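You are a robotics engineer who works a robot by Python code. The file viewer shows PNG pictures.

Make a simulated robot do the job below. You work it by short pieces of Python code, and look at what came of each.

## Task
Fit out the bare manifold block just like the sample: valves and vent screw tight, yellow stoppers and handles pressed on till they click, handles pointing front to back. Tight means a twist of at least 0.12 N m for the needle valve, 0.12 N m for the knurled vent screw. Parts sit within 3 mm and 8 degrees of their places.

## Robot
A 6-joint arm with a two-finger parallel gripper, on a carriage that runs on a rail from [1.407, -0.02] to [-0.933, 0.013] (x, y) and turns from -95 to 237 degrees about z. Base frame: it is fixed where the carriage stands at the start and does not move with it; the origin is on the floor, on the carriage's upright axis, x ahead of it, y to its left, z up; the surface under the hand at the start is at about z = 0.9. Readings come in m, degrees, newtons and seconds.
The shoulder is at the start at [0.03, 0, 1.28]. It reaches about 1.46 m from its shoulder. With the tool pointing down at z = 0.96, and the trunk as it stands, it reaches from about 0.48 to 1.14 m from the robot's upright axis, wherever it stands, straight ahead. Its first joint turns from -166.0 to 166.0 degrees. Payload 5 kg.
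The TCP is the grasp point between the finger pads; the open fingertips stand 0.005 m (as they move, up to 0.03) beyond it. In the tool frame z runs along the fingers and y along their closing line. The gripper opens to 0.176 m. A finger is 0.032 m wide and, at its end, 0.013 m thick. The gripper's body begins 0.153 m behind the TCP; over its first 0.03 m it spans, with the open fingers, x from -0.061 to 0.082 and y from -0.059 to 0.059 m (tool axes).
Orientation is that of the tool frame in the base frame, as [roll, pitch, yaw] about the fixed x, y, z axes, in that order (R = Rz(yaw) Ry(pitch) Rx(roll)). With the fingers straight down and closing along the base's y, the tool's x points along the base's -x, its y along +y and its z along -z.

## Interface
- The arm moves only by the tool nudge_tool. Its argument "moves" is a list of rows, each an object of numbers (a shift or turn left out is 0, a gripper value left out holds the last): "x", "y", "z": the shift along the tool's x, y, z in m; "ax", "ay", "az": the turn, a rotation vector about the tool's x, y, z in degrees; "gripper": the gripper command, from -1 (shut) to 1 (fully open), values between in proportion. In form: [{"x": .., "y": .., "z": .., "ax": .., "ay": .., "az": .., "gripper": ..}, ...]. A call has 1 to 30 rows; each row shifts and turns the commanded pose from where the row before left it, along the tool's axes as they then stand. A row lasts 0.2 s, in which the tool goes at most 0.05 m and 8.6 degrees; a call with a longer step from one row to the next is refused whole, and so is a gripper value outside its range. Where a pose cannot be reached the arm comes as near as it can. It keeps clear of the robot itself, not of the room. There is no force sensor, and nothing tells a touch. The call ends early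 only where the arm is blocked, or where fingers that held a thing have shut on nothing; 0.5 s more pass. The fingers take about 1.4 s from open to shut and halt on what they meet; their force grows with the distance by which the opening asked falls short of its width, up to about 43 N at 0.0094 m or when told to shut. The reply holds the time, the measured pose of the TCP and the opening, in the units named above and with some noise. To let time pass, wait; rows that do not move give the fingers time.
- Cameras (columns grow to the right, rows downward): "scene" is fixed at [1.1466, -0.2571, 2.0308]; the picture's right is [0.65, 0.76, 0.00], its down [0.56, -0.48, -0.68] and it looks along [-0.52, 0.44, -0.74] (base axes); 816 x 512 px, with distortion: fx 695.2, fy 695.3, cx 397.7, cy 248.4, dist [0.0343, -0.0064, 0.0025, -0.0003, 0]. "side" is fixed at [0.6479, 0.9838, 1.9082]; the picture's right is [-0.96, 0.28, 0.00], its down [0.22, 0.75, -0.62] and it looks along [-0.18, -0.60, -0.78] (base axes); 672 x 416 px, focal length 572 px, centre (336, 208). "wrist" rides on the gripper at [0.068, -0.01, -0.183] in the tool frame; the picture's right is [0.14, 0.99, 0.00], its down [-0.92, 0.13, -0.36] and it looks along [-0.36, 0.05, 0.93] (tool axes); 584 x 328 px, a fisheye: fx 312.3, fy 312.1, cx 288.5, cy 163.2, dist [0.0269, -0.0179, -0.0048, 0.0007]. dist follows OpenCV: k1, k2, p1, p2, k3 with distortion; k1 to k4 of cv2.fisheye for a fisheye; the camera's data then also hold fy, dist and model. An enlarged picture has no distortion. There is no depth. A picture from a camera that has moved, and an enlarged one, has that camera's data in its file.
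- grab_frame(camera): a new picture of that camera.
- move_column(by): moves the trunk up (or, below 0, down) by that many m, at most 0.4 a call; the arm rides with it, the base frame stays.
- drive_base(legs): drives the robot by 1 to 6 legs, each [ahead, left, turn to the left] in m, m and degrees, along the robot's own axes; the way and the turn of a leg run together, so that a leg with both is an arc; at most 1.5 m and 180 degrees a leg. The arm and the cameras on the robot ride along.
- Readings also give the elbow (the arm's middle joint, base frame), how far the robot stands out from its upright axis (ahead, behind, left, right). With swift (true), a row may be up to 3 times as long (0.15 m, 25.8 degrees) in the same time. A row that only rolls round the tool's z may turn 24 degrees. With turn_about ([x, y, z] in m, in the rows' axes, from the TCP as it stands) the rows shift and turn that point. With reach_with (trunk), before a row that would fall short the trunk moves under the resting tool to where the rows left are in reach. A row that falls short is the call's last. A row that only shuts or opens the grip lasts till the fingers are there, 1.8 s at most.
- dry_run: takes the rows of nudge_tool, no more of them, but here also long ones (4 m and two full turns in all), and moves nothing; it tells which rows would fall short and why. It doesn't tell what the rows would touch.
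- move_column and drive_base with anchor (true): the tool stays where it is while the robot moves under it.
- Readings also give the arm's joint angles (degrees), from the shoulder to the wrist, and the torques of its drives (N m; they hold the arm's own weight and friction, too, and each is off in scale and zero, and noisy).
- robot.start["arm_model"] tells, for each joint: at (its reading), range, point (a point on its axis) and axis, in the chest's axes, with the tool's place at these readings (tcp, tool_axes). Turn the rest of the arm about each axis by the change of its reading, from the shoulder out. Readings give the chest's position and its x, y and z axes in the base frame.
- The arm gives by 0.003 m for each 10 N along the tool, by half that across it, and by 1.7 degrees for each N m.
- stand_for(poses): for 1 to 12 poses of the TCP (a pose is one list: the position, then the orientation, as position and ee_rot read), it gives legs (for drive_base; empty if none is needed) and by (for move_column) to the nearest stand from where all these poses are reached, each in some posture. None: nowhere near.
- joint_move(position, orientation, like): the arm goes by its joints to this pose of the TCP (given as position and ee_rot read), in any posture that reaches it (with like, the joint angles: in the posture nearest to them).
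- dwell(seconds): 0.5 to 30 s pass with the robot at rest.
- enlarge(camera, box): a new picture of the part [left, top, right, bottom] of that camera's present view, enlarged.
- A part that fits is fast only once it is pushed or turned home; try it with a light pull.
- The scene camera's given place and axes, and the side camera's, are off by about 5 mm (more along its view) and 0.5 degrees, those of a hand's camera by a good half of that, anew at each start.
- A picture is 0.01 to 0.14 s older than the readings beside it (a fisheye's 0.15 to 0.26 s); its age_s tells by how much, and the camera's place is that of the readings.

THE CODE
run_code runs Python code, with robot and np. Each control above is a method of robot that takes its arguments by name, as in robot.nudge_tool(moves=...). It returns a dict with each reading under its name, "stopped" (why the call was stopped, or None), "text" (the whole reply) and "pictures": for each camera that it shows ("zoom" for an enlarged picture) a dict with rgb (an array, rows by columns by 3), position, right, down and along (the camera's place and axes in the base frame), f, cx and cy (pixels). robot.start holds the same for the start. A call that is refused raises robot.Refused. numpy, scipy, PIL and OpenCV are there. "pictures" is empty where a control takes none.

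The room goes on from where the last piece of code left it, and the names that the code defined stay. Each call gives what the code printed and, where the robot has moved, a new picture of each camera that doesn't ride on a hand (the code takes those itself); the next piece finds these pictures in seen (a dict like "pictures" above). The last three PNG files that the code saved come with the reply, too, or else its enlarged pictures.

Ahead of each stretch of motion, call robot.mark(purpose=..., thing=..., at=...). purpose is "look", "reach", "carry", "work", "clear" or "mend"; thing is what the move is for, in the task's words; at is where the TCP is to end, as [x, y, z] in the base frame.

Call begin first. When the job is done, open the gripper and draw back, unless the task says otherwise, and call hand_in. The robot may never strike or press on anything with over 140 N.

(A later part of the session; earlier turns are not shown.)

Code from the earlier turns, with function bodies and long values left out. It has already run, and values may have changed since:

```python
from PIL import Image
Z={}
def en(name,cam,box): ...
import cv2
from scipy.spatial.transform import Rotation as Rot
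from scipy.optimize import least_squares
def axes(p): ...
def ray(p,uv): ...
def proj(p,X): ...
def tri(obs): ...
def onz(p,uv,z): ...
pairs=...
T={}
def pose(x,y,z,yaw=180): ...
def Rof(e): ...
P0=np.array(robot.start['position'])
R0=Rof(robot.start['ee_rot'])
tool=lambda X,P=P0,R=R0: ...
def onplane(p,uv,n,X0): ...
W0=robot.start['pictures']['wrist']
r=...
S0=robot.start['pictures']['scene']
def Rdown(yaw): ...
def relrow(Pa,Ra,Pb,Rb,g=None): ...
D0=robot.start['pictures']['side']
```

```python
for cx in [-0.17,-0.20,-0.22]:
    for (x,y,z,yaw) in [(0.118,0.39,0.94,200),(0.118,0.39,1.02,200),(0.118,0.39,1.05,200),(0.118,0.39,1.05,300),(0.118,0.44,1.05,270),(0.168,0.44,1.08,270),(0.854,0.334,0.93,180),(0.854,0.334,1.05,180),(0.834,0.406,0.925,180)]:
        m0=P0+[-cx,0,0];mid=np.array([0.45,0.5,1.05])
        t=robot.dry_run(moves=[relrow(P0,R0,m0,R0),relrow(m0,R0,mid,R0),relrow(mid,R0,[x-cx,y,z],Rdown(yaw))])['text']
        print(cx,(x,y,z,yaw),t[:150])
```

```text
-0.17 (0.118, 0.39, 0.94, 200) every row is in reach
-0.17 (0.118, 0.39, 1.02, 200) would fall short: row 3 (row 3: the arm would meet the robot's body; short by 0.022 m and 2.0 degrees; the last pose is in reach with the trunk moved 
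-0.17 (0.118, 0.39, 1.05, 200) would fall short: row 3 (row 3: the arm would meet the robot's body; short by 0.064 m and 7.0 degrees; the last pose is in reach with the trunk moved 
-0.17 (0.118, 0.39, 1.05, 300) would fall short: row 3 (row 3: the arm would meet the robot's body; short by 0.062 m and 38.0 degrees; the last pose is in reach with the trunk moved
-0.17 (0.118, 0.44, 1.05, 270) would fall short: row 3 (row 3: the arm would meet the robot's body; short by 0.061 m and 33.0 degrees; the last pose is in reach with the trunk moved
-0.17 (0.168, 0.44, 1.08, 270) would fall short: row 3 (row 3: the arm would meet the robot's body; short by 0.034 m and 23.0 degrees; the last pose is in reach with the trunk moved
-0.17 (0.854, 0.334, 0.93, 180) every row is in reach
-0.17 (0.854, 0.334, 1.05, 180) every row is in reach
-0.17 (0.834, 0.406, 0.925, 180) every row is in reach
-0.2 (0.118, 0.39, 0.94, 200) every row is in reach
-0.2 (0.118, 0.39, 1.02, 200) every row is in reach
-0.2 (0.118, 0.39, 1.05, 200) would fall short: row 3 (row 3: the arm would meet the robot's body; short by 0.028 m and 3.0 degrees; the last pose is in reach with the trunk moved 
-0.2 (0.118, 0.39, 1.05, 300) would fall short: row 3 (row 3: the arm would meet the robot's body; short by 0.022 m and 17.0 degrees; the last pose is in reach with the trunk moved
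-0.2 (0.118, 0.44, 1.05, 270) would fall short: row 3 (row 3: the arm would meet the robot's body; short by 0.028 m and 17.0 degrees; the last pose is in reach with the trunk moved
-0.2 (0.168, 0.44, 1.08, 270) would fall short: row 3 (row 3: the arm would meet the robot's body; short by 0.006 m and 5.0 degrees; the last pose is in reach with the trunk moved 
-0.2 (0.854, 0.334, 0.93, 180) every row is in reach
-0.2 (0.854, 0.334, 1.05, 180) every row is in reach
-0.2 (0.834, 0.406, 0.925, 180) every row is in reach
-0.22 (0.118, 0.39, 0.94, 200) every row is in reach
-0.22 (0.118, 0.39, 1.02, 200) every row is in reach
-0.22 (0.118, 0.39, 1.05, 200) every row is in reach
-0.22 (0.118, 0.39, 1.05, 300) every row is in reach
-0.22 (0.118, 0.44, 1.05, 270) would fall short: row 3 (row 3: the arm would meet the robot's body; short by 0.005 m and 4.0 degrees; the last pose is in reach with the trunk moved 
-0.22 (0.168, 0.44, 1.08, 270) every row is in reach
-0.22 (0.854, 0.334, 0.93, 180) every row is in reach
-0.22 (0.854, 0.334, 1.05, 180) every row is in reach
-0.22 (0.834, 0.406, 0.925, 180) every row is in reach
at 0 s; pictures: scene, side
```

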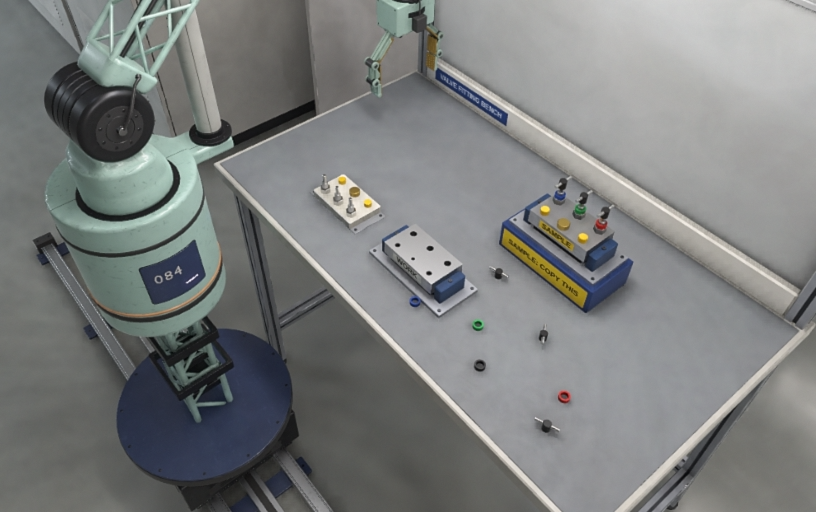

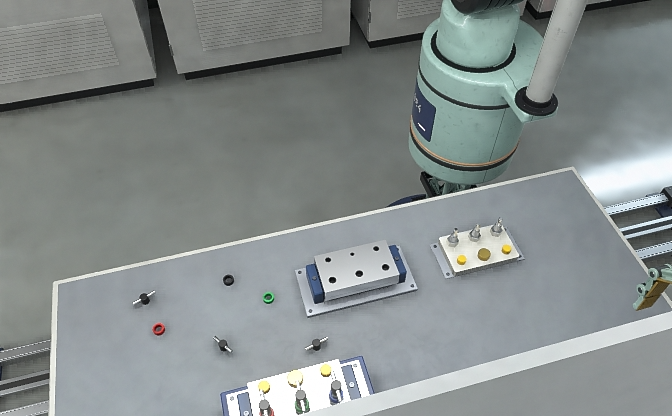

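```python
robot.mark(purpose='reach',thing='knurled vent screw',at=[0.169,0.438,0.95])
r=robot.drive_base(legs=[[-0.198,0.046,25]],anchor=True)
print(r['text'])
Pc=np.array(r['position']);Rc=Rof(r['ee_rot'])
for (x,y,z,yaw) in [(0.118,0.39,0.94,200),(0.118,0.39,1.05,200),(0.118,0.39,1.05,300),(0.118,0.44,1.05,270),(0.168,0.44,1.08,270),(0.854,0.334,0.93,180),(0.854,0.334,1.05,180),(0.834,0.406,0.925,180)]:
    print((x,y,z,yaw),robot.dry_run(moves=[relrow(Pc,Rc,[x,y,z],Rdown(yaw))])['text'][:150])
```

```text
t: 5.0
position: [-0.0288, 0.7582, 0.9991]
ee_rot: [-179.8, -0.1, -179.3]
finger_gap: 0.176
joint angles: [-53.0, 43.9, 0.0, 105.9, 0.0, 30.4, 78.0]
joint torques: [-0.87, -67.05, -1.08, -13.98, -0.2, 0.35, 0.29]
elbow: [-0.0809, 0.4877, 1.7158]
trunk travel left (down, up): [-0.247, 0.103]
robot x, y, heading: [-0.2016, 0.0022, 25.9]
stands out: [1.706, 0.919, 0.717, 0.944]
chest position: [-0.2041, 0.0018, 1.2803]
chest axes: [[0.9006, 0.4347, -0.0001], [-0.4347, 0.9006, -0.0001], [0.0, 0.0001, 1.0]]
(0.118, 0.39, 0.94, 200) every row is in reach
(0.118, 0.39, 1.05, 200) every row is in reach
(0.118, 0.39, 1.05, 300) every row is in reach
(0.118, 0.44, 1.05, 270) every row is in reach
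(0.168, 0.44, 1.08, 270) every row is in reach
(0.854, 0.334, 0.93, 180) every row is in reach
(0.854, 0.334, 1.05, 180) every row is in reach
(0.834, 0.406, 0.925, 180) every row is in reach
at 5 s; pictures: scene, side
```

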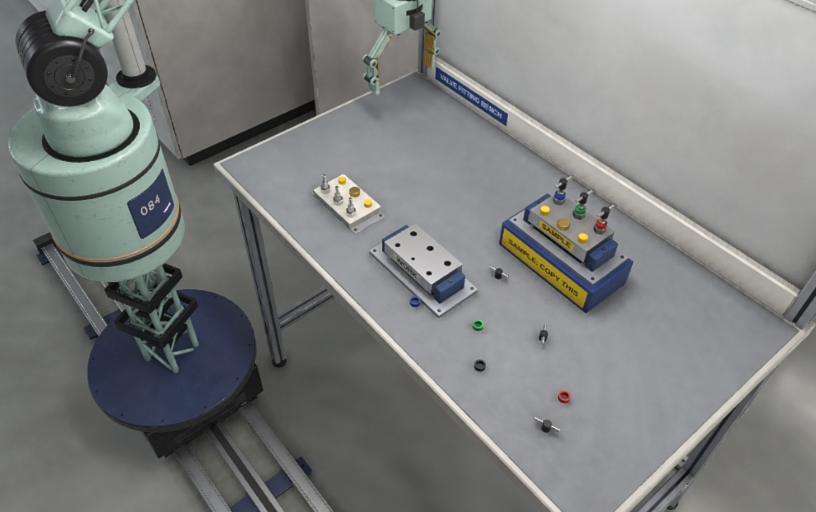

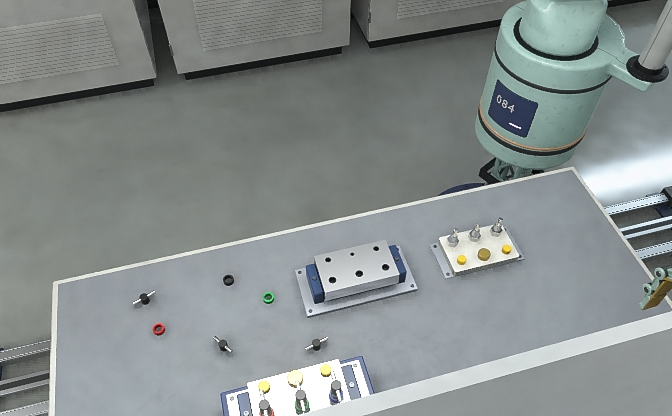

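```python
class St: pass
st=St(); st.P=Pc.copy(); st.R=Rc.copy(); st.yaw=180.7; st.gap=0.176; st.r=r; LOG=[]
G=lambda gap: float(np.clip(gap/0.088-1,-1,1))
def send(poses,quiet=False,**kw):
    # poses: list of (P,yaw,gap)
    for i0 in range(0,len(poses),30):
        rows=[];P,R=st.P,st.R
        for (Pn,yaw,gap) in poses[i0:i0+30]:
            Rn=Rdown(yaw);row=relrow(P,R,Pn,Rn,G(gap))
            rows.append({k:v for k,v in row.items() if k=='gripper' or abs(v)>1e-7});P,R=np.array(Pn,float),Rn
        r=robot.nudge_tool(moves=rows,**kw)
        st.P,st.R,st.yaw,st.gap,st.r=P,R,yaw,gap,r
        LOG.append((st.P.copy(),yaw,gap,{k:v for k,v in r.items() if k!='pictures'}))
        if not quiet or r['stopped']: show(r)
        if r['stopped']: print(r['text']); raise RuntimeError('stopped '+str(r['stopped']))
    return r
def show(r):
    e=(np.array(r['position'])-st.P)*1000; w=Rot.from_matrix(Rof(r['ee_rot'])@st.R.T).as_rotvec(degrees=True)
    print('t%.1f'%r['t'],r['position'],'yaw %.1f'%st.yaw,'err',np.round(e,1),np.round(w,1),'gap',r['finger_gap'],'j7',r['joint angles'][6],'tq',r['joint torques'])
def line(P,yaw=None,gap=None,step=0.045,astep=8.4,frm=None):
    Pa,ya,ga=frm if frm is not None else (st.P,st.yaw,st.gap)
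    P=np.array(P,float);yaw=ya if yaw is None else yaw;gap=ga if gap is None else gap
    n=max(1,int(np.ceil(np.linalg.norm(P-Pa)/step-1e-9)),int(np.ceil(abs(yaw-ya)/astep-1e-9)))
    return [(Pa+(P-Pa)*k/n,ya+(yaw-ya)*k/n,ga+(gap-ga)*k/n) for k in range(1,n+1)]
def wshot(name):
    p=robot.grab_frame(camera='wrist')['pictures']['wrist'];Z[name]=p;p['P']=np.array(st.r['position']);p['R']=Rof(st.r['ee_rot']);p['cam']='wrist';p['stop']=len(LOG);return p
def en(name,cam,box):
    box=[int(round(v)) for v in box]
    p=robot.enlarge(camera=cam,box=box)['pictures']['zoom'];Z[name]=p
    p['P']=np.array(st.r['position']);p['R']=Rof(st.r['ee_rot']);p['cam']=cam;p['stop']=len(LOG);p['gap']=st.r['finger_gap'];return p
SIZE={'scene':(816,512),'side':(672,416),'wrist':(584,328)}
def zoom(name,cam,X,k=6):
    base={'scene':S0,'side':D0}.get(cam) or robot.grab_frame(camera='wrist')['pictures']['wrist']
    u,v=proj(base,X);W,H=SIZE[cam];w,h=W/k,H/k
    if cam=='wrist': h=min(w,H)
    l=np.clip(u-w/2,0,W-w);t=np.clip(v-h/2,0,H-h)
    return en(name,cam,[l,t,l+w,t+h])
def save(*names):
    for i,n in enumerate(names):
        im=Z[n]['rgb'] if isinstance(n,str) else n
        if im.shape[0]==328: im=cv2.resize(im,None,fx=2,fy=2,interpolation=cv2.INTER_CUBIC)
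        Image.fromarray(im).save('o%d.png'%i)
path=line([0.169,0.438,1.02],269,0.042)
send(path[:7])
wshot('w1');zoom('w1_tray','wrist',[0.169,0.415,0.92],2.4)
zoom('sc_h1','scene',st.P+[0,0,0.03],5);zoom('sd_h1','side',st.P+[0,0,0.03],5)
send(path[7:])
wshot('w2');zoom('w2_tray','wrist',[0.169,0.415,0.92],2.4)
zoom('sc_h2','scene',st.P+[0,0,0.02],5);zoom('sd_h2','side',st.P+[0,0,0.02],5)
save('w1','w2','w2_tray')
```

```text
t6.9 [0.0985, 0.5546, 1.0117] yaw 236.9 err [ 1.4  0.2 -0.7] [0.3 0.1 0.2] gap 0.0911 j7 4.9 tq [0.94, -54.9, 0.76, -9.0, 0.69, 0.19, -0.35]
t8.2 [0.1692, 0.4386, 1.0211] yaw 269.0 err [0.2 0.6 1.1] [0.2 0.5 0.1] gap 0.0413 j7 -40.3 tq [2.2, -49.95, 0.0, -8.68, 0.68, 0.27, -0.33]
at 8 s; pictures: scene, side, o0.png, o1.png, o2.png
```

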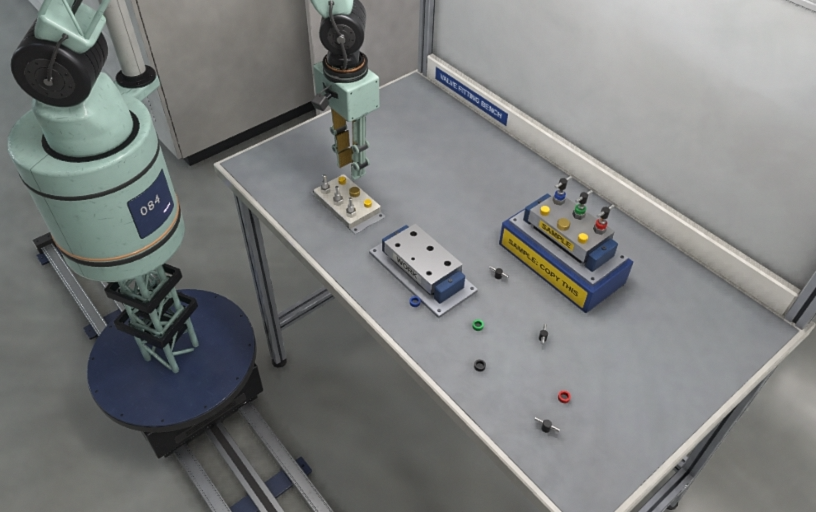

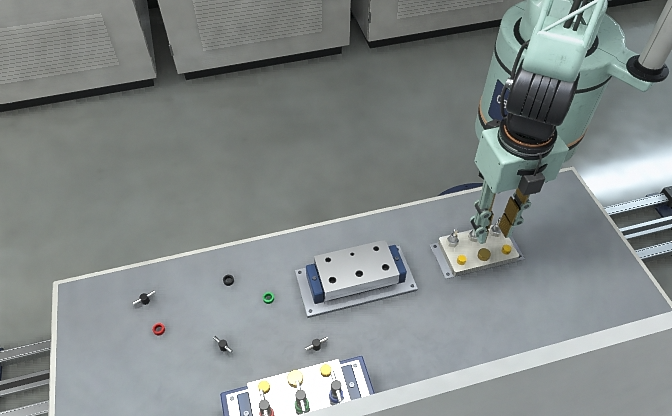

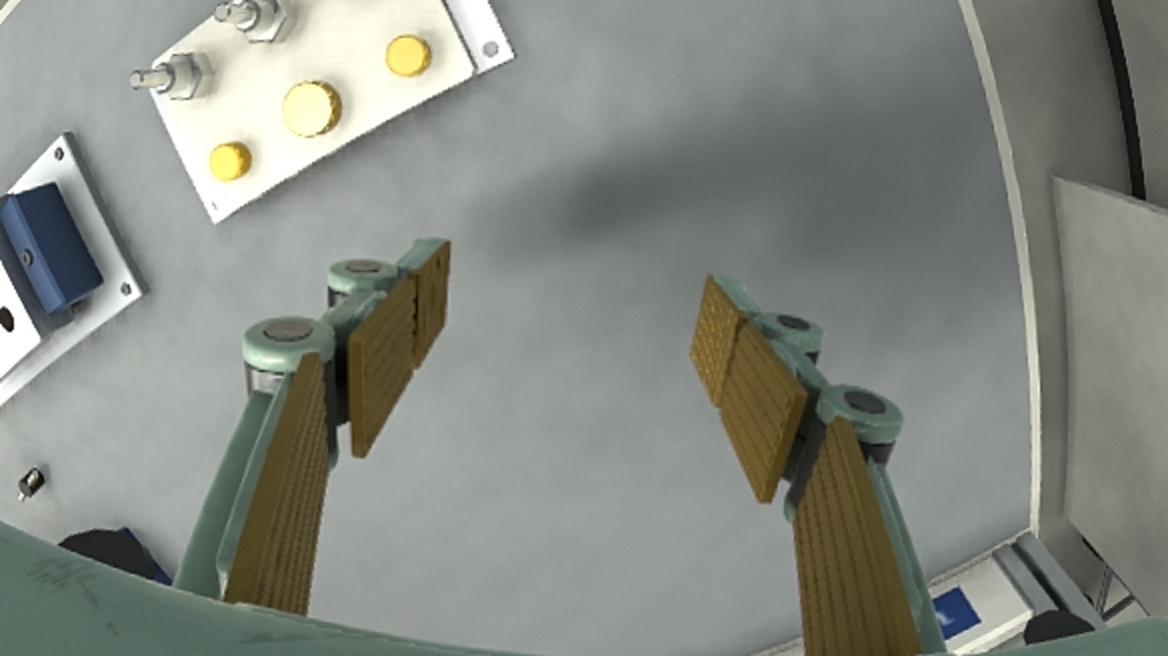

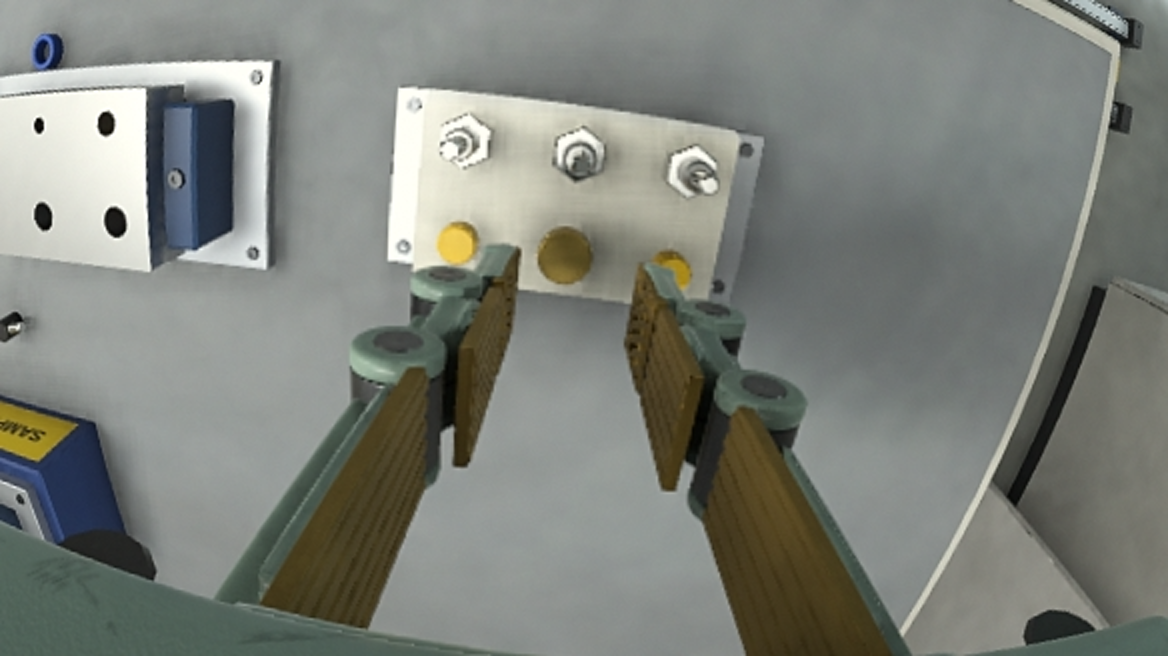

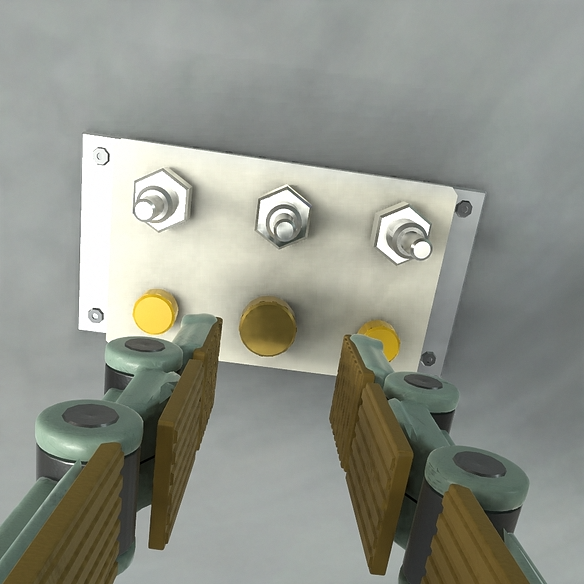

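```python
wshot('w2b')
W0['P']=P0;W0['R']=R0
for p in [W0,Z['w1'],Z['w1_tray'],Z['w2'],Z['w2_tray'],Z['w2b']]:
    print(p['position'],(p['position']-p['P'])@p['R'],(p['R'].T@axes(p)).T.ravel(),p['age_s'])
zoom('sc_h2','scene',st.P+[0,0,0.0],5);zoom('sd_h2','side',st.P+[0,0,0.0],5)
save('sc_h2','sd_h2','w1_tray')
```

```text
[-0.0839  0.7456  1.1824] [ 0.0675 -0.0111 -0.1829] [ 0.1374  0.9905 -0.0013 -0.9233  0.1276 -0.3622 -0.3586  0.0509  0.9321] 0.203
[0.0695 0.4906 1.1952] [ 0.0688 -0.0095 -0.1838] [ 0.1372  0.9905  0.0012 -0.924   0.1284 -0.3603 -0.357   0.0483  0.9328] 0.198
[0.0695 0.4906 1.1952] [ 0.0688 -0.0095 -0.1838] [ 0.1372  0.9905  0.0012 -0.924   0.1284 -0.3603 -0.357   0.0483  0.9328] 0.198
[0.1805 0.3685 1.2027] [ 0.0693 -0.0108 -0.1819] [ 0.1377  0.9905  0.0025 -0.9232  0.1293 -0.3618 -0.3587  0.0475  0.9322] 0.208
[0.1805 0.3685 1.2027] [ 0.0693 -0.0108 -0.1819] [ 0.1377  0.9905  0.0025 -0.9232  0.1293 -0.3618 -0.3587  0.0475  0.9322] 0.208
[0.1805 0.3685 1.2027] [ 0.0693 -0.0108 -0.1819] [ 0.1377  0.9905  0.0025 -0.9232  0.1293 -0.3618 -0.3587  0.0475  0.9322] 0.208
at 8 s; pictures: o0.png, o1.png, o2.png
```

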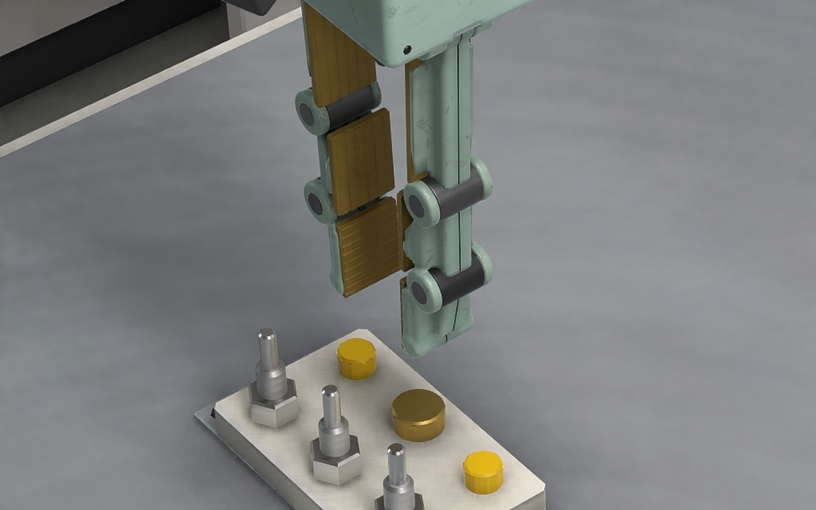

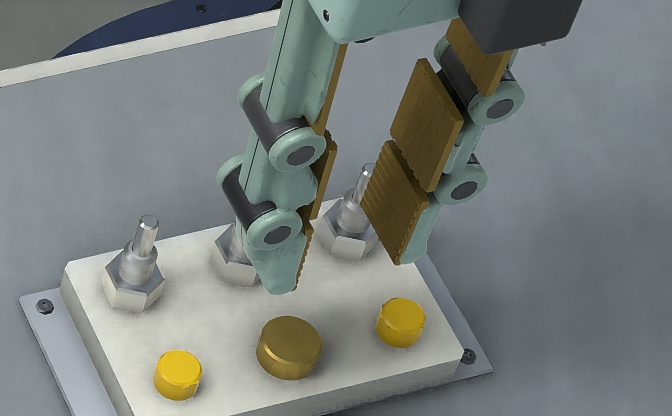

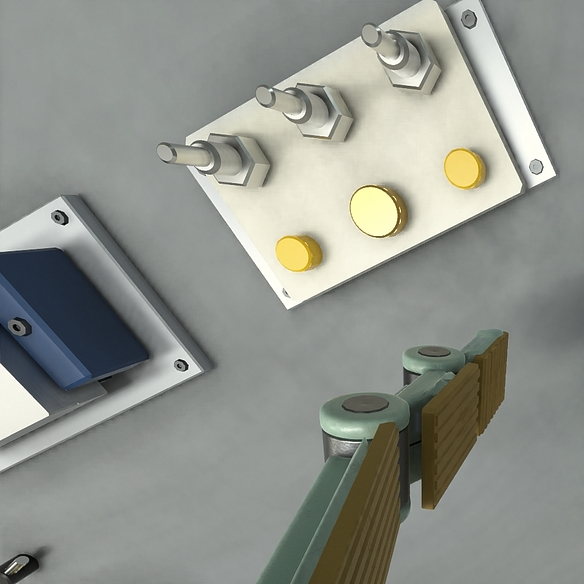

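```python
en('w2_blk','wrist',[5,10,145,150])
save('sc_h1','sd_h1','w2_blk')
```

```text
at 8 s; pictures: o0.png, o1.png, o2.png
```

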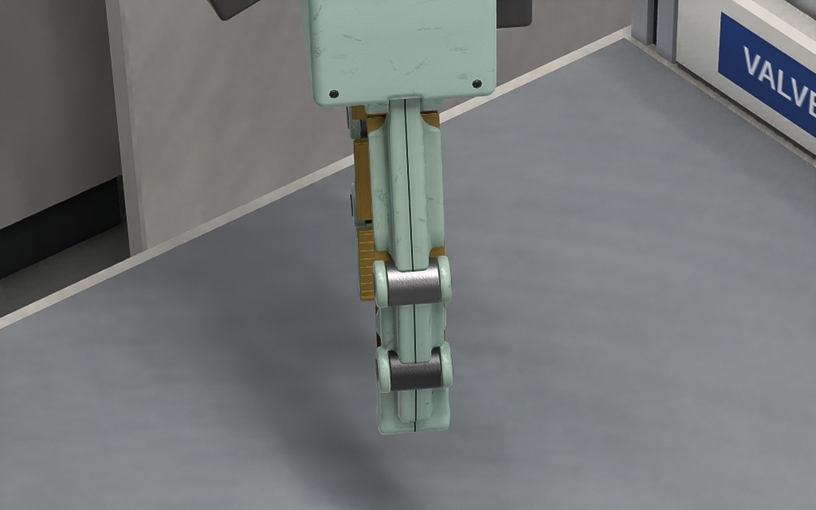

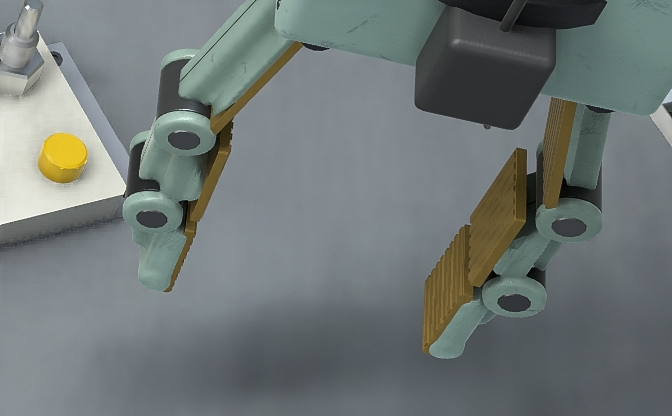

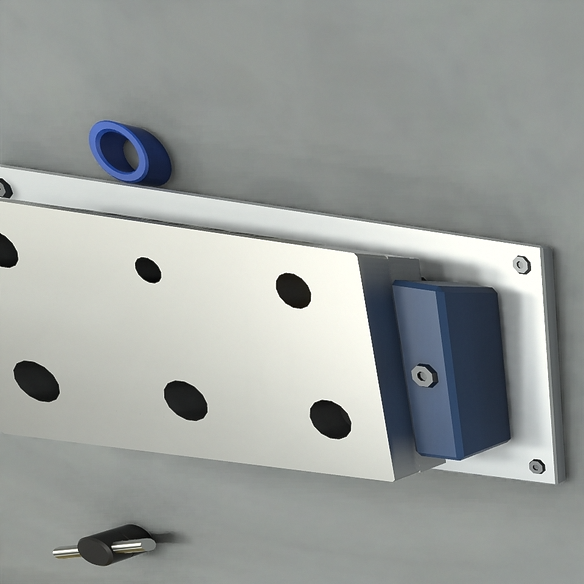

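```python
from scipy.ndimage import map_coordinates,gaussian_filter
def samp(im,pts):
    return np.stack([map_coordinates(im[...,c],[pts[...,1],pts[...,0]],order=1,mode='nearest') for c in range(3)],-1)
def fim(p):
    if 'fl' not in p: p['fl']=gaussian_filter(p['rgb'].astype(float),(0.6,0.6,0))
    return p['fl']
def edges(p,pts,nrm,w=3):
    s=np.arange(-w-0.5,w+0.51,0.25)
    pr=samp(fim(p),pts[:,None,:]+nrm[:,None,:]*s[None,:,None])
    g=np.linalg.norm(pr[:,4:]-pr[:,:-4],axis=-1);ss=s[2:-2]
    gw=g*np.exp(-0.5*(ss/(w*1.0))**2)
    i=gw.argmax(1);off=np.zeros(len(pts))
    for k in range(len(pts)):
        j=i[k]
        while 0<j<len(ss)-1 and max(g[k,j-1],g[k,j+1])>g[k,j]: j+= 1 if g[k,j+1]>g[k,j-1] else -1
        lo,hi=max(0,j-3),min(len(ss),j+4);ww=g[k,lo:hi]**2+1e-9;off[k]=(ss[lo:hi]*ww).sum()/ww.sum();i[k]=j
    return off,g[np.arange(len(pts)),i]
def circ(C,n,r,N=72):
    n=np.array(n,float);a=np.cross(n,[0,1,0] if abs(n[1])<0.9 else [1,0,0]);a/=np.linalg.norm(a);b=np.cross(n,a);t=np.arange(N)*2*np.pi/N
    return np.array(C)+r*(np.outer(np.cos(t),a)+np.outer(np.sin(t),b))
def normals(q):
    t=np.roll(q,-1,0)-np.roll(q,1,0);n=np.c_[t[:,1],-t[:,0]];n/=np.linalg.norm(n,axis=1)[:,None]
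    return n*np.sign(((q-q.mean(0))*n).sum())
TH=[]
def thumb(p,q,c,lab='',S=130):
    h=max(np.abs(q-c).max()*1.35,6);k=S/(2*h)
    M=np.array([[k,0,S/2-k*c[0]],[0,k,S/2-k*c[1]]]);im=cv2.warpAffine(p['rgb'],M,(S,S),flags=cv2.INTER_CUBIC)
    for u in (q[::2]-c)*k+S/2: cv2.circle(im,(int(round(u[0])),int(round(u[1]))),0,(255,0,0),-1)
    cv2.putText(im,lab,(1,9),0,0.33,(0,255,255),1);TH.append(im)
def sheet(n=9):
    while len(TH)%n: TH.append(np.zeros_like(TH[0]))
    im=np.vstack([np.hstack(TH[i:i+n]) for i in range(0,len(TH),n)]);TH.clear();return im
def fitc(p,uv,X,n,r,lab='',w=2.5):
    o,d=ray(p,uv);C=o+d*np.linalg.norm(np.array(X)-o)
    q0=proj(p,circ(C,n,r));c=np.array(uv,float);q0=q0-c;s=1.;nr=normals(q0)
    for it,ww in enumerate([w,w,1.5,1.5]):
        off,g=edges(p,c+s*q0,nr,ww);A=np.c_[nr,(q0*nr).sum(1)];w0=np.minimum(g/np.median(g),1.2);wt=w0
        for _ in range(6):
            x=np.linalg.lstsq(A*wt[:,None],off*wt,rcond=None)[0];e=off-A@x;wt=w0/np.sqrt(1+(e/0.35)**2)
        c=c+x[:2];s+=x[2]
    thumb(p,c+s*q0,c,lab+' %.1f'%(2000*r*s))
    return c,r*s
UP=[0,0,1]
OBS=[]  # (picture name, point name, uv, sigma px)
RAD={'hV':.0073,'hS':.0057,'hX':.004,'V':.0029,'S':.0072,'X':.0106,'sS':.0072,'sX':.0106,'sH':.007,'H':.007}
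import re
def radof(k):
    m=re.match(r'(hV|hS|hX|sS|sX|sH|V|S|X|H)',k);return RAD[m.group(1)] if m else None
def addw(pn,k,uv,X=None):
    r=radof(k)
    if k in('green','red','black','blue'): r=.0075
    if r and k[0] in 'hVSX' : c,rr=fitc(Z[pn],uv,T[k],UP,r,pn+k);OBS.append((pn,k,c,0.4 if k[0]=='h' else 0.7))
    else: OBS.append((pn,k,np.array(uv,float)-0.3,1.0))
for k,(a,ua,b,ub) in pairs.items(): addw(a,k,ua);addw(b,k,ub)
for k,uv in {'V3top':(165,153),'V2top':(264,96),'V1top':(371,35),'S2top':(293,254),'Xtop':(373,211),'S1top':(462,168),'tb3':(469,18),'tb4':(536,166),'wb4':(58,217),'wb5':(180,366),'wb6':(15,327)}.items(): addw('w1_tray',k,uv)
for k,uv in {'V3top':(144,211),'V2top':(284,230),'V1top':(422,249),'S2top':(153.5,313),'Xtop':(268,329),'tb1':(100,156.5),'tb2':(95.5,316),'tb3':(465,209),'tb4':(429,359.5)}.items(): addw('w2_tray',k,uv)
for k,uv in {'hV1':(331,419),'hV2':(185.5,400),'hV3':(37.5,380.5),'hS1':(293.5,290.5),'hX':(148,270),'wb4':(520.5,265),'wb5':(536,467),'wb6':(422,376)}.items(): addw('w2_blk',k,uv)
addw('sc_work','wb4',(160,163));addw('sd_work','wb5',(584.5,251));addw('sd_work','wb6',(514,128));addw('sc_work','wb6',(264,83))
# finger caps: name = (level, side x, side y)
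Z['sc_hand0'].update(P=P0,R=R0,cam='scene',stop=0,gap=.176);Z['sd_hand0'].update(P=P0,R=R0,cam='side',stop=0,gap=.176)
for n in('w_L0','w_R0'): Z[n].update(P=P0,R=R0,cam='wrist',stop=0,gap=.176)
Z['w0']=W0;W0.update(cam='wrist',stop=0,gap=.176)
for n in Z:
    if 'cam' not in Z[n]: Z[n].update(cam='scene' if n.startswith('sc') else 'side',stop=0)
def addf(pn,key,uv):
    p=Z[pn];lv,sx,sy=key;X=p['P']+p['R']@[sx*.018,sy*(p['gap']/2+.018),(-.092 if lv==1 else -.042)+(0.02 if p['gap']<.15 else 0)]
    c,rr=fitc(p,uv,X,p['R'][:,0],.005,pn+str(lv),w=3 if p['cam']!='wrist' else 5);OBS.append((pn,key,c,0.4))
addf('sc_hand0',(1,-1,-1),(243,339));addf('sc_hand0',(2,-1,-1),(247,428));addf('sc_hand0',(1,-1,1),(577,184));addf('sc_hand0',(2,-1,1),(571,272))
addf('sd_hand0',(1,-1,-1),(553.5,146));addf('sd_hand0',(2,-1,-1),(482,239))
addf('w_L0',(2,1,-1),(64,234));addf('w_R0',(2,1,1),(460,262))
addf('sd_h1',(1,-1,-1),(184,139.5));addf('sd_h1',(2,-1,-1),(151,218.5));addf('sd_h1',(1,-1,1),(568.5,227));addf('sd_h1',(2,-1,1),(513.5,302))
addf('w1_tray',(1,1,-1),(365,403));addf('w1_tray',(2,1,-1),(434,351))
addf('sc_h2',(1,1,1),(307,114));addf('sc_h2',(2,1,1),(316,203));addf('sc_h2',(1,1,-1),(417,205));addf('sc_h2',(2,1,-1),(419.5,294))
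addf('sd_h2',(1,-1,-1),(300,155));addf('sd_h2',(2,-1,-1),(277,235));addf('sd_h2',(1,-1,1),(500,108.5));addf('sd_h2',(2,-1,1),(464,190))
addf('w2_tray',(1,1,-1),(90,415));addf('w2_tray',(2,1,-1),(145,344));addf('w2_tray',(1,1,1),(480,462));addf('w2_tray',(2,1,1),(424,381))
save(sheet())
```

```text
at 8 s; pictures: o0.png
```

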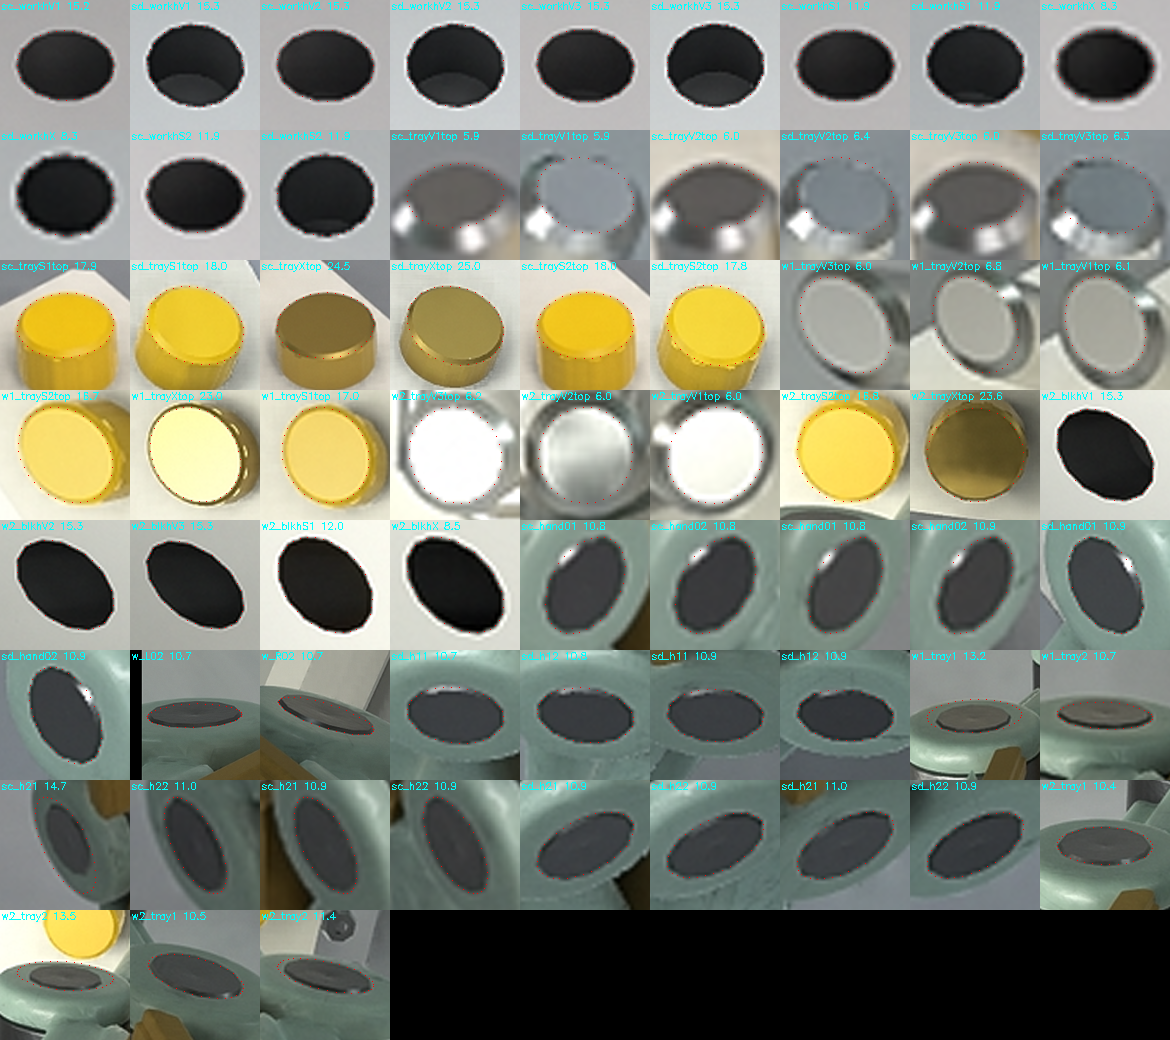

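```python
hand={('sc_h2',(1,1,1)):(307,114),('w1_tray',(1,1,-1)):(365,403),('w2_tray',(2,1,-1)):(145,344),('w2_tray',(2,1,1)):(424,381),('w1_tray','V2top'):(264,96),
('w1_tray','S2top'):(293,254),('w1_tray','S1top'):(462,168),('w2_tray','S2top'):(153.5,313)}
for k,(a,ua,b,ub) in pairs.items():
    if k in('S1top','S2top','Xtop'): hand[(a,k)]=ua;hand[(b,k)]=ub
OBS=[(pn,k,(np.array(hand[(pn,k)],float)-0.3) if (pn,k) in hand else uv,1.0 if (pn,k) in hand else s) for pn,k,uv,s in OBS]
# pad tip corners
for pn,key,uv in [('w_L0',(3,1,-1),(382,176)),('w_L0',(3,-1,-1),(386,374)),('w_R0',(3,1,1),(175,135)),('w_R0',(3,-1,1),(120,310)),('sc_h2',(3,1,1),(346,297)),('sd_h2',(3,-1,1),(395,266)),('w2_tray',(3,1,-1),(222,318)),('w2_tray',(3,1,1),(344,334)),('sd_h1',(3,-1,-1),(171,293)),('sd_h1',(3,-1,1),(423,353)),('w1_tray',(3,1,-1),(508,332))]:
    OBS.append((pn,key,np.array(uv,float),2.5))
HE_R=Rot.from_matrix([p['R'].T@axes(p) for p in [W0,Z['w1'],Z['w2']]]).mean().as_matrix();HE_t=np.array([0.068,-0.0102,-0.183])
NOM={'scene':(np.array(S0['position']),axes(S0)),'side':(np.array(D0['position']),axes(D0)),'wrist':(HE_t,HE_R)}
SAMEZ=[['hV1','hV2','hV3','hS1','hX','hS2'],['V1top','V2top','V3top'],['S1top','S2top'],['tb1','tb2','tb3','tb4'],['wb1','wb2','wb4','wb5'],['wb3','wb6'],['green','black','red'],['H1','H2','H3'],['sH1','sH2','sH3']]
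rv=lambda w:Rot.from_rotvec(w).as_matrix()
CAL={}
def bundle(verbose=True):
    stops=sorted({Z[pn]['stop'] for pn,k,_,_ in OBS if Z[pn]['cam']=='wrist' or isinstance(k,tuple)})
    sp={};sw={}
    for n,p in Z.items():
        if p.get('stop') in stops and 'gap' in p: sp[p['stop']]=p
        if p.get('stop') in stops and p['cam']=='wrist': sw[p['stop']]=p
    pts=sorted({k for _,k,_,_ in OBS if isinstance(k,str)})
    X0={k:(T[k] if k in T else tri([(Z[pn],uv) for pn,kk,uv,_ in OBS if kk==k])[0]) for k in pts}
    def unpack(x):
        x=x/1000;cam={c:(NOM[c][0]+x[6*i:6*i+3],NOM[c][1]@rv(x[6*i+3:6*i+6])) for i,c in enumerate(['scene','side','wrist'])}
        f=np.array([.018,.0185,.0175,-.092,-.042,.088,.045,.0155,.005])+x[18:27];j=27;S={}
        for s in stops: S[s]=(sp[s]['P']+x[j:j+3],rv(x[j+3:j+6])@sp[s]['R'],sp[s]['gap']+x[j+6]);j+=7
        X={}
        for k in pts: X[k]=X0[k]+x[j:j+3];j+=3
        return cam,f,S,X
    def ext(f,gap): return np.sqrt(f[5]**2-(gap/2+f[1]-f[6])**2)-np.sqrt(f[5]**2-(.088+f[1]-f[6])**2)
    def res(x,det=False):
        cam,f,S,X=unpack(x);out=[];D=[]
        for pn,k,uv,sg in OBS:
            p=Z[pn];t,R=cam[p['cam']]
            if p['cam']=='wrist': Ps,Rs,_=S[p['stop']];t,R=Ps+Rs@t,Rs@R
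            if isinstance(k,tuple):
                Ps,Rs,gap=S[p['stop']];lv,sx,sy=k
                Y=Ps+Rs@([sx*f[0],sy*(gap/2+f[lv]),f[2+lv]+ext(f,gap)] if lv<3 else [sx*f[7],sy*gap/2,f[8]+ext(f,gap)])
            else: Y=X[k]
            c=(Y-t)@R;e=c[:2]/c[2]*p['f']+[p['cx']-PXO,p['cy']-PXO]-uv
            sg=np.hypot(sg,0.00008*p['f']/c[2]);out+=list(e/sg/ (1+(e@e)/(3*sg)**2)**.25);D.append((pn,k,e))
        if det: return D
        for i,(a,b) in enumerate([(5,8.7),(5,8.7),(3,5)]): out+=list(x[6*i:6*i+3]/a)+list(x[6*i+3:6*i+6]/b)
        out+=list(x[18:27]/np.array([3,3,3,5,5,15,10,1,.5]));out.append((f[8]+ext(f,2*(f[6]-f[1]))-.03)/.002)
        for i,s in enumerate(stops):
            v=x[27+7*i:34+7*i];out+=list(v/np.array([.55,.55,.55,1.8,1.8,1.8,.3]))
            if s in sw:
                Ps,Rs,_=S[s];out+=list((Ps+Rs@HE_t-sw[s]['position'])/.0005)+list(Rot.from_matrix(Rs@HE_R@axes(sw[s]).T).as_rotvec()/.0018)
        for g in SAMEZ:
            z=np.array([X[k][2] for k in g if k in X]);out+=list((z-z.mean())/.0001)
        return np.array(out)
    n=27+7*len(stops)+3*len(pts);sol=least_squares(res,np.zeros(n),method='lm');cam,f,S,X=unpack(sol.x)
    sd=np.sqrt(np.diag(np.linalg.inv(sol.jac.T@sol.jac)))
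    CAL.update(cam=cam,f=f,S=S,X=X,tip=lambda gap:f[8]+ext(f,gap))
    print('chi2',2*sol.cost,'dof',len(sol.fun)-n)
    if verbose:
        for i,c in enumerate(['scene','side','wrist']): print(c,np.round(sol.x[6*i:6*i+6],1),np.round(sd[6*i:6*i+6],1))
        print('finger',f,'tip',[round(CAL['tip'](g),4) for g in (.016,.022,.025,.03,.04,.05)])
        for i,s in enumerate(stops): print('stop',s,np.round(sol.x[27+7*i:34+7*i],2))
        for i,k in enumerate(pts): print(k,X[k],np.round(sd[27+7*len(stops)+3*i:][:3],2))
        for pn,k,e in res(sol.x,True):
            if np.abs(e).max()>1.5: print('big',pn,k,np.round(e,1))
PXO=0.5;bundle(False)
PXO=0.0;bundle()
```

```text
chi2 76.13482063308358 dof 201
chi2 76.21129190619251 dof 201
scene [ 0.9  1.2  0.8  0.1  2.1 -3.7] [2.1 1.8 2.  1.  1.2 0.9]
side [ 6.2  0.2  3.1 -3.6  0.5 -0.1] [1.5 1.5 1.5 1.4 1.3 0.9]
wrist [ 4.1  0.1  0.  -4.5  5.1  1.1] [0.3 0.2 0.6 1.6 0.9 0.5]
finger [ 0.017   0.0193  0.018  -0.089  -0.039   0.0933  0.043   0.0159  0.0049] tip [np.float64(0.0293), np.float64(0.0297), np.float64(0.0299), np.float64(0.0302), np.float64(0.0305), np.float64(0.0306)]
stop 0 [ 0.06 -0.52  0.    0.47  0.14 -0.53 -0.44]
stop 1 [-0.8  -0.11  0.17  0.73  1.05 -0.25  0.19]
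stop 2 [ 0.72 -0.52 -0.34  1.38 -1.18 -0.17  0.32]
H1 [0.5572 0.5285 0.9174] [0.77 0.66 0.95]
H2 [0.7254 0.4805 0.9174] [0.95 0.78 0.95]
H3 [0.8588 0.3385 0.9174] [1.12 0.86 0.95]
S1top [0.1234 0.4427 0.928 ] [0.41 0.41 0.77]
S2top [0.2237 0.4404 0.928 ] [0.4  0.4  0.77]
V1top [0.1226 0.3943 0.9674] [0.32 0.36 0.72]
V2top [0.1726 0.3935 0.9674] [0.33 0.37 0.72]
V3top [0.2227 0.3927 0.9674] [0.35 0.37 0.72]
Xtop [0.1736 0.4413 0.9287] [0.35 0.38 0.8 ]
black [0.6915 0.3395 0.9071] [0.96 0.79 0.97]
green [0.6222 0.4034 0.9071] [0.88 0.74 0.97]
hS1 [0.3929 0.3871 0.9598] [0.5  0.42 0.74]
hS2 [0.4928 0.3856 0.9598] [0.62 0.49 0.74]
hV1 [0.3895 0.4342 0.9598] [0.48 0.4  0.74]
hV2 [0.4435 0.4333 0.9598] [0.54 0.43 0.74]
hV3 [0.4976 0.4325 0.9598] [0.61 0.46 0.74]
hX [0.4429 0.3863 0.9598] [0.56 0.45 0.74]
red [0.8389 0.4104 0.9071] [1.09 0.85 0.98]
sH1 [0.5634 0.6809 1.0899] [0.75 0.65 0.91]
sH2 [0.6173 0.6799 1.0899] [0.8  0.69 0.91]
sH3 [0.6713 0.6788 1.0899] [0.85 0.73 0.91]
sS1 [0.5668 0.6338 1.0403] [0.75 0.64 1.04]
sS2 [0.6664 0.6319 1.0405] [0.85 0.71 1.06]
sX [0.6166 0.633  1.0408] [0.8  0.68 1.06]
tb1 [0.2542 0.3802 0.9019] [0.45 0.46 0.8 ]
tb2 [0.2551 0.4521 0.9019] [0.44 0.43 0.8 ]
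tb3 [0.0907 0.3823 0.9019] [0.46 0.51 0.8 ]
tb4 [0.092  0.4541 0.9019] [0.48 0.5  0.8 ]
wb1 [0.5483 0.3658 0.9092] [0.75 0.63 0.8 ]
wb2 [0.5497 0.4578 0.9092] [0.73 0.6  0.8 ]
wb3 [0.5284 0.412  0.9502] [0.72 0.6  0.79]
wb4 [0.3366 0.3687 0.9092] [0.54 0.5  0.8 ]
wb5 [0.3378 0.4609 0.9092] [0.52 0.48 0.8 ]
wb6 [0.358  0.4146 0.9502] [0.51 0.45 0.78]
big sd_h2 (3, -1, 1) [-1.2 -1.6]
big sd_h1 (3, -1, 1) [-1.4 -2.4]
at 8 s; pictures: none, as the robot has not moved
```

```python
T.update(CAL['X'])
def cal(p,pose=None):
    if isinstance(p,str): p=Z[p]
    fim(p);q=dict(p);t,R=CAL['cam'][p['cam']]
    if p['cam']=='wrist':
        if pose is not None: Ps,Rs=pose
        elif p['stop'] in CAL['S']: Ps,Rs,_=CAL['S'][p['stop']]
        else: Ps,Rs=posefrom(p)
        t,R=Ps+Rs@t,Rs@R
    q.update(position=t,right=R[:,0],down=R[:,1],along=R[:,2]);return q
def posefrom(p):
    R2=axes(p)@HE_R.T;P2=p['position']-R2@HE_t
    return (p['P']+P2)/2,Rot.from_matrix([p['R'],R2]).mean().as_matrix()
def zon(p,uv,X,r=0):
    # height where the ray meets the near side of an upright cylinder of radius r about X
    o,d=ray(p,uv);h=d[:2]/np.linalg.norm(d[:2]);L=(np.array(X)[:2]-o[:2])@h-r
    return o[2]+d[2]*L/np.linalg.norm(d[:2])
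def draw(p,items,k=1):
    im=cv2.resize(p['rgb'],None,fx=k,fy=k,interpolation=cv2.INTER_CUBIC) if k!=1 else p['rgb'].copy()
    for pts in items:
        for u in (np.atleast_2d(proj(p,pts))+.5)*k-.5:
            if 0<=u[0]<im.shape[1]-1 and 0<=u[1]<im.shape[0]-1: im[int(round(u[1])),int(round(u[0]))]=(255,0,255)
    return im
C=lambda X,z,d,N=48:circ([X[0],X[1],z],UP,d/2,N)
p=cal('sc_tray6')
print('vent bottom',zon(p,(472,251),T['Xtop'],.0125),'stopper bottom',zon(p,(621,371),T['S2top'],.009))
print('hex bottom',zon(p,(441,486),T['V3top'],.0127),'hex top',zon(p,(440,446),T['V3top'],.0127),'bonnet bottom',zon(p,(430,420),T['V3top'],.007),'bonnet top',zon(p,(428,372),T['V3top'],.007),'stem bottom',zon(p,(426,353),T['V3top'],.004))
d=np.linalg.norm(T['V3top']-p['position']);print('bonnet dia',71/p['f']*d,'stem',41/p['f']*d)
print('tray top corner',tri([(cal('sc_tray'),(600,294)),(cal('sd_tray'),(210,349))]))
p=cal('sc_sample6')
print('sample: vent bottom',zon(p,(308,363),T['sX'],.0125),'stopper bottom',zon(p,(424,441),T['sS2'],.009),'hex bottom',zon(p,(412,297),T['sH2'],.0125),'ring bottom',zon(p,(406,268),T['sH2'],.011),'hub bottom',zon(p,(427,205),T['sH2'],.008),'hub groove',zon(p,(428,186),T['sH2'],.008))
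print('sample corners',tri([(cal('sc_sample'),(290,152)),(cal('sd_sample'),(503,185))]),tri([(cal('sc_sample'),(482,293)),(cal('sd_sample'),(131,282))]))
p=cal('sc_loose')
print('table by red',zon(p,(563,363),T['red'],.011),'by H3',zon(p,(499,465),T['H3'],.008))
X=T['Xtop'];S=T['S2top'];V=T['V3top']
it=[C(X,X[2],.023),C(X,.917,.025),C(S,S[2],.016),C(S,.917,.018),C(V,V[2],.006),C(V,.928,.014),C(V,.945,.014)]
H=T['sH2'];it2=[C(H,H[2],.014),C(H,H[2]-.02,.016),C(H,1.0405,.022),C(H,1.0495,.022),C(H,1.0495,.016)]
save(draw(cal('sc_tray6'),it,1.5),draw(cal('sd_tray6'),it,1.5),draw(cal('sc_sample6'),it2,1.5))
```

```text
vent bottom 0.9179263297402807 stopper bottom 0.9180520724615475
hex bottom 0.9184981623122408 hex top 0.929706528608389 bonnet bottom 0.9314963146787418 bonnet top 0.9447788719072683 stem bottom 0.9471202247952599
bonnet dia 0.014005712222279091 stem 0.00808780564948511
tray top corner (array([0.2441, 0.4609, 0.9167]), [0.21, 0.21])
sample: vent bottom 1.0307717761073958 stopper bottom 1.0309664521340276 hex bottom 1.0334381031093187 ring bottom 1.0442320566354808 hub bottom 1.071208021276581 hub groove 1.079442191331724
sample corners (array([0.5412, 0.6188, 1.0288]), [0.05, 0.05]) (array([0.6913, 0.6163, 1.03  ]), [0.05, 0.05])
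table by red 0.8997354941211335 by H3 0.9002461400632866
at 8 s; pictures: o0.png, o1.png, o2.png
```

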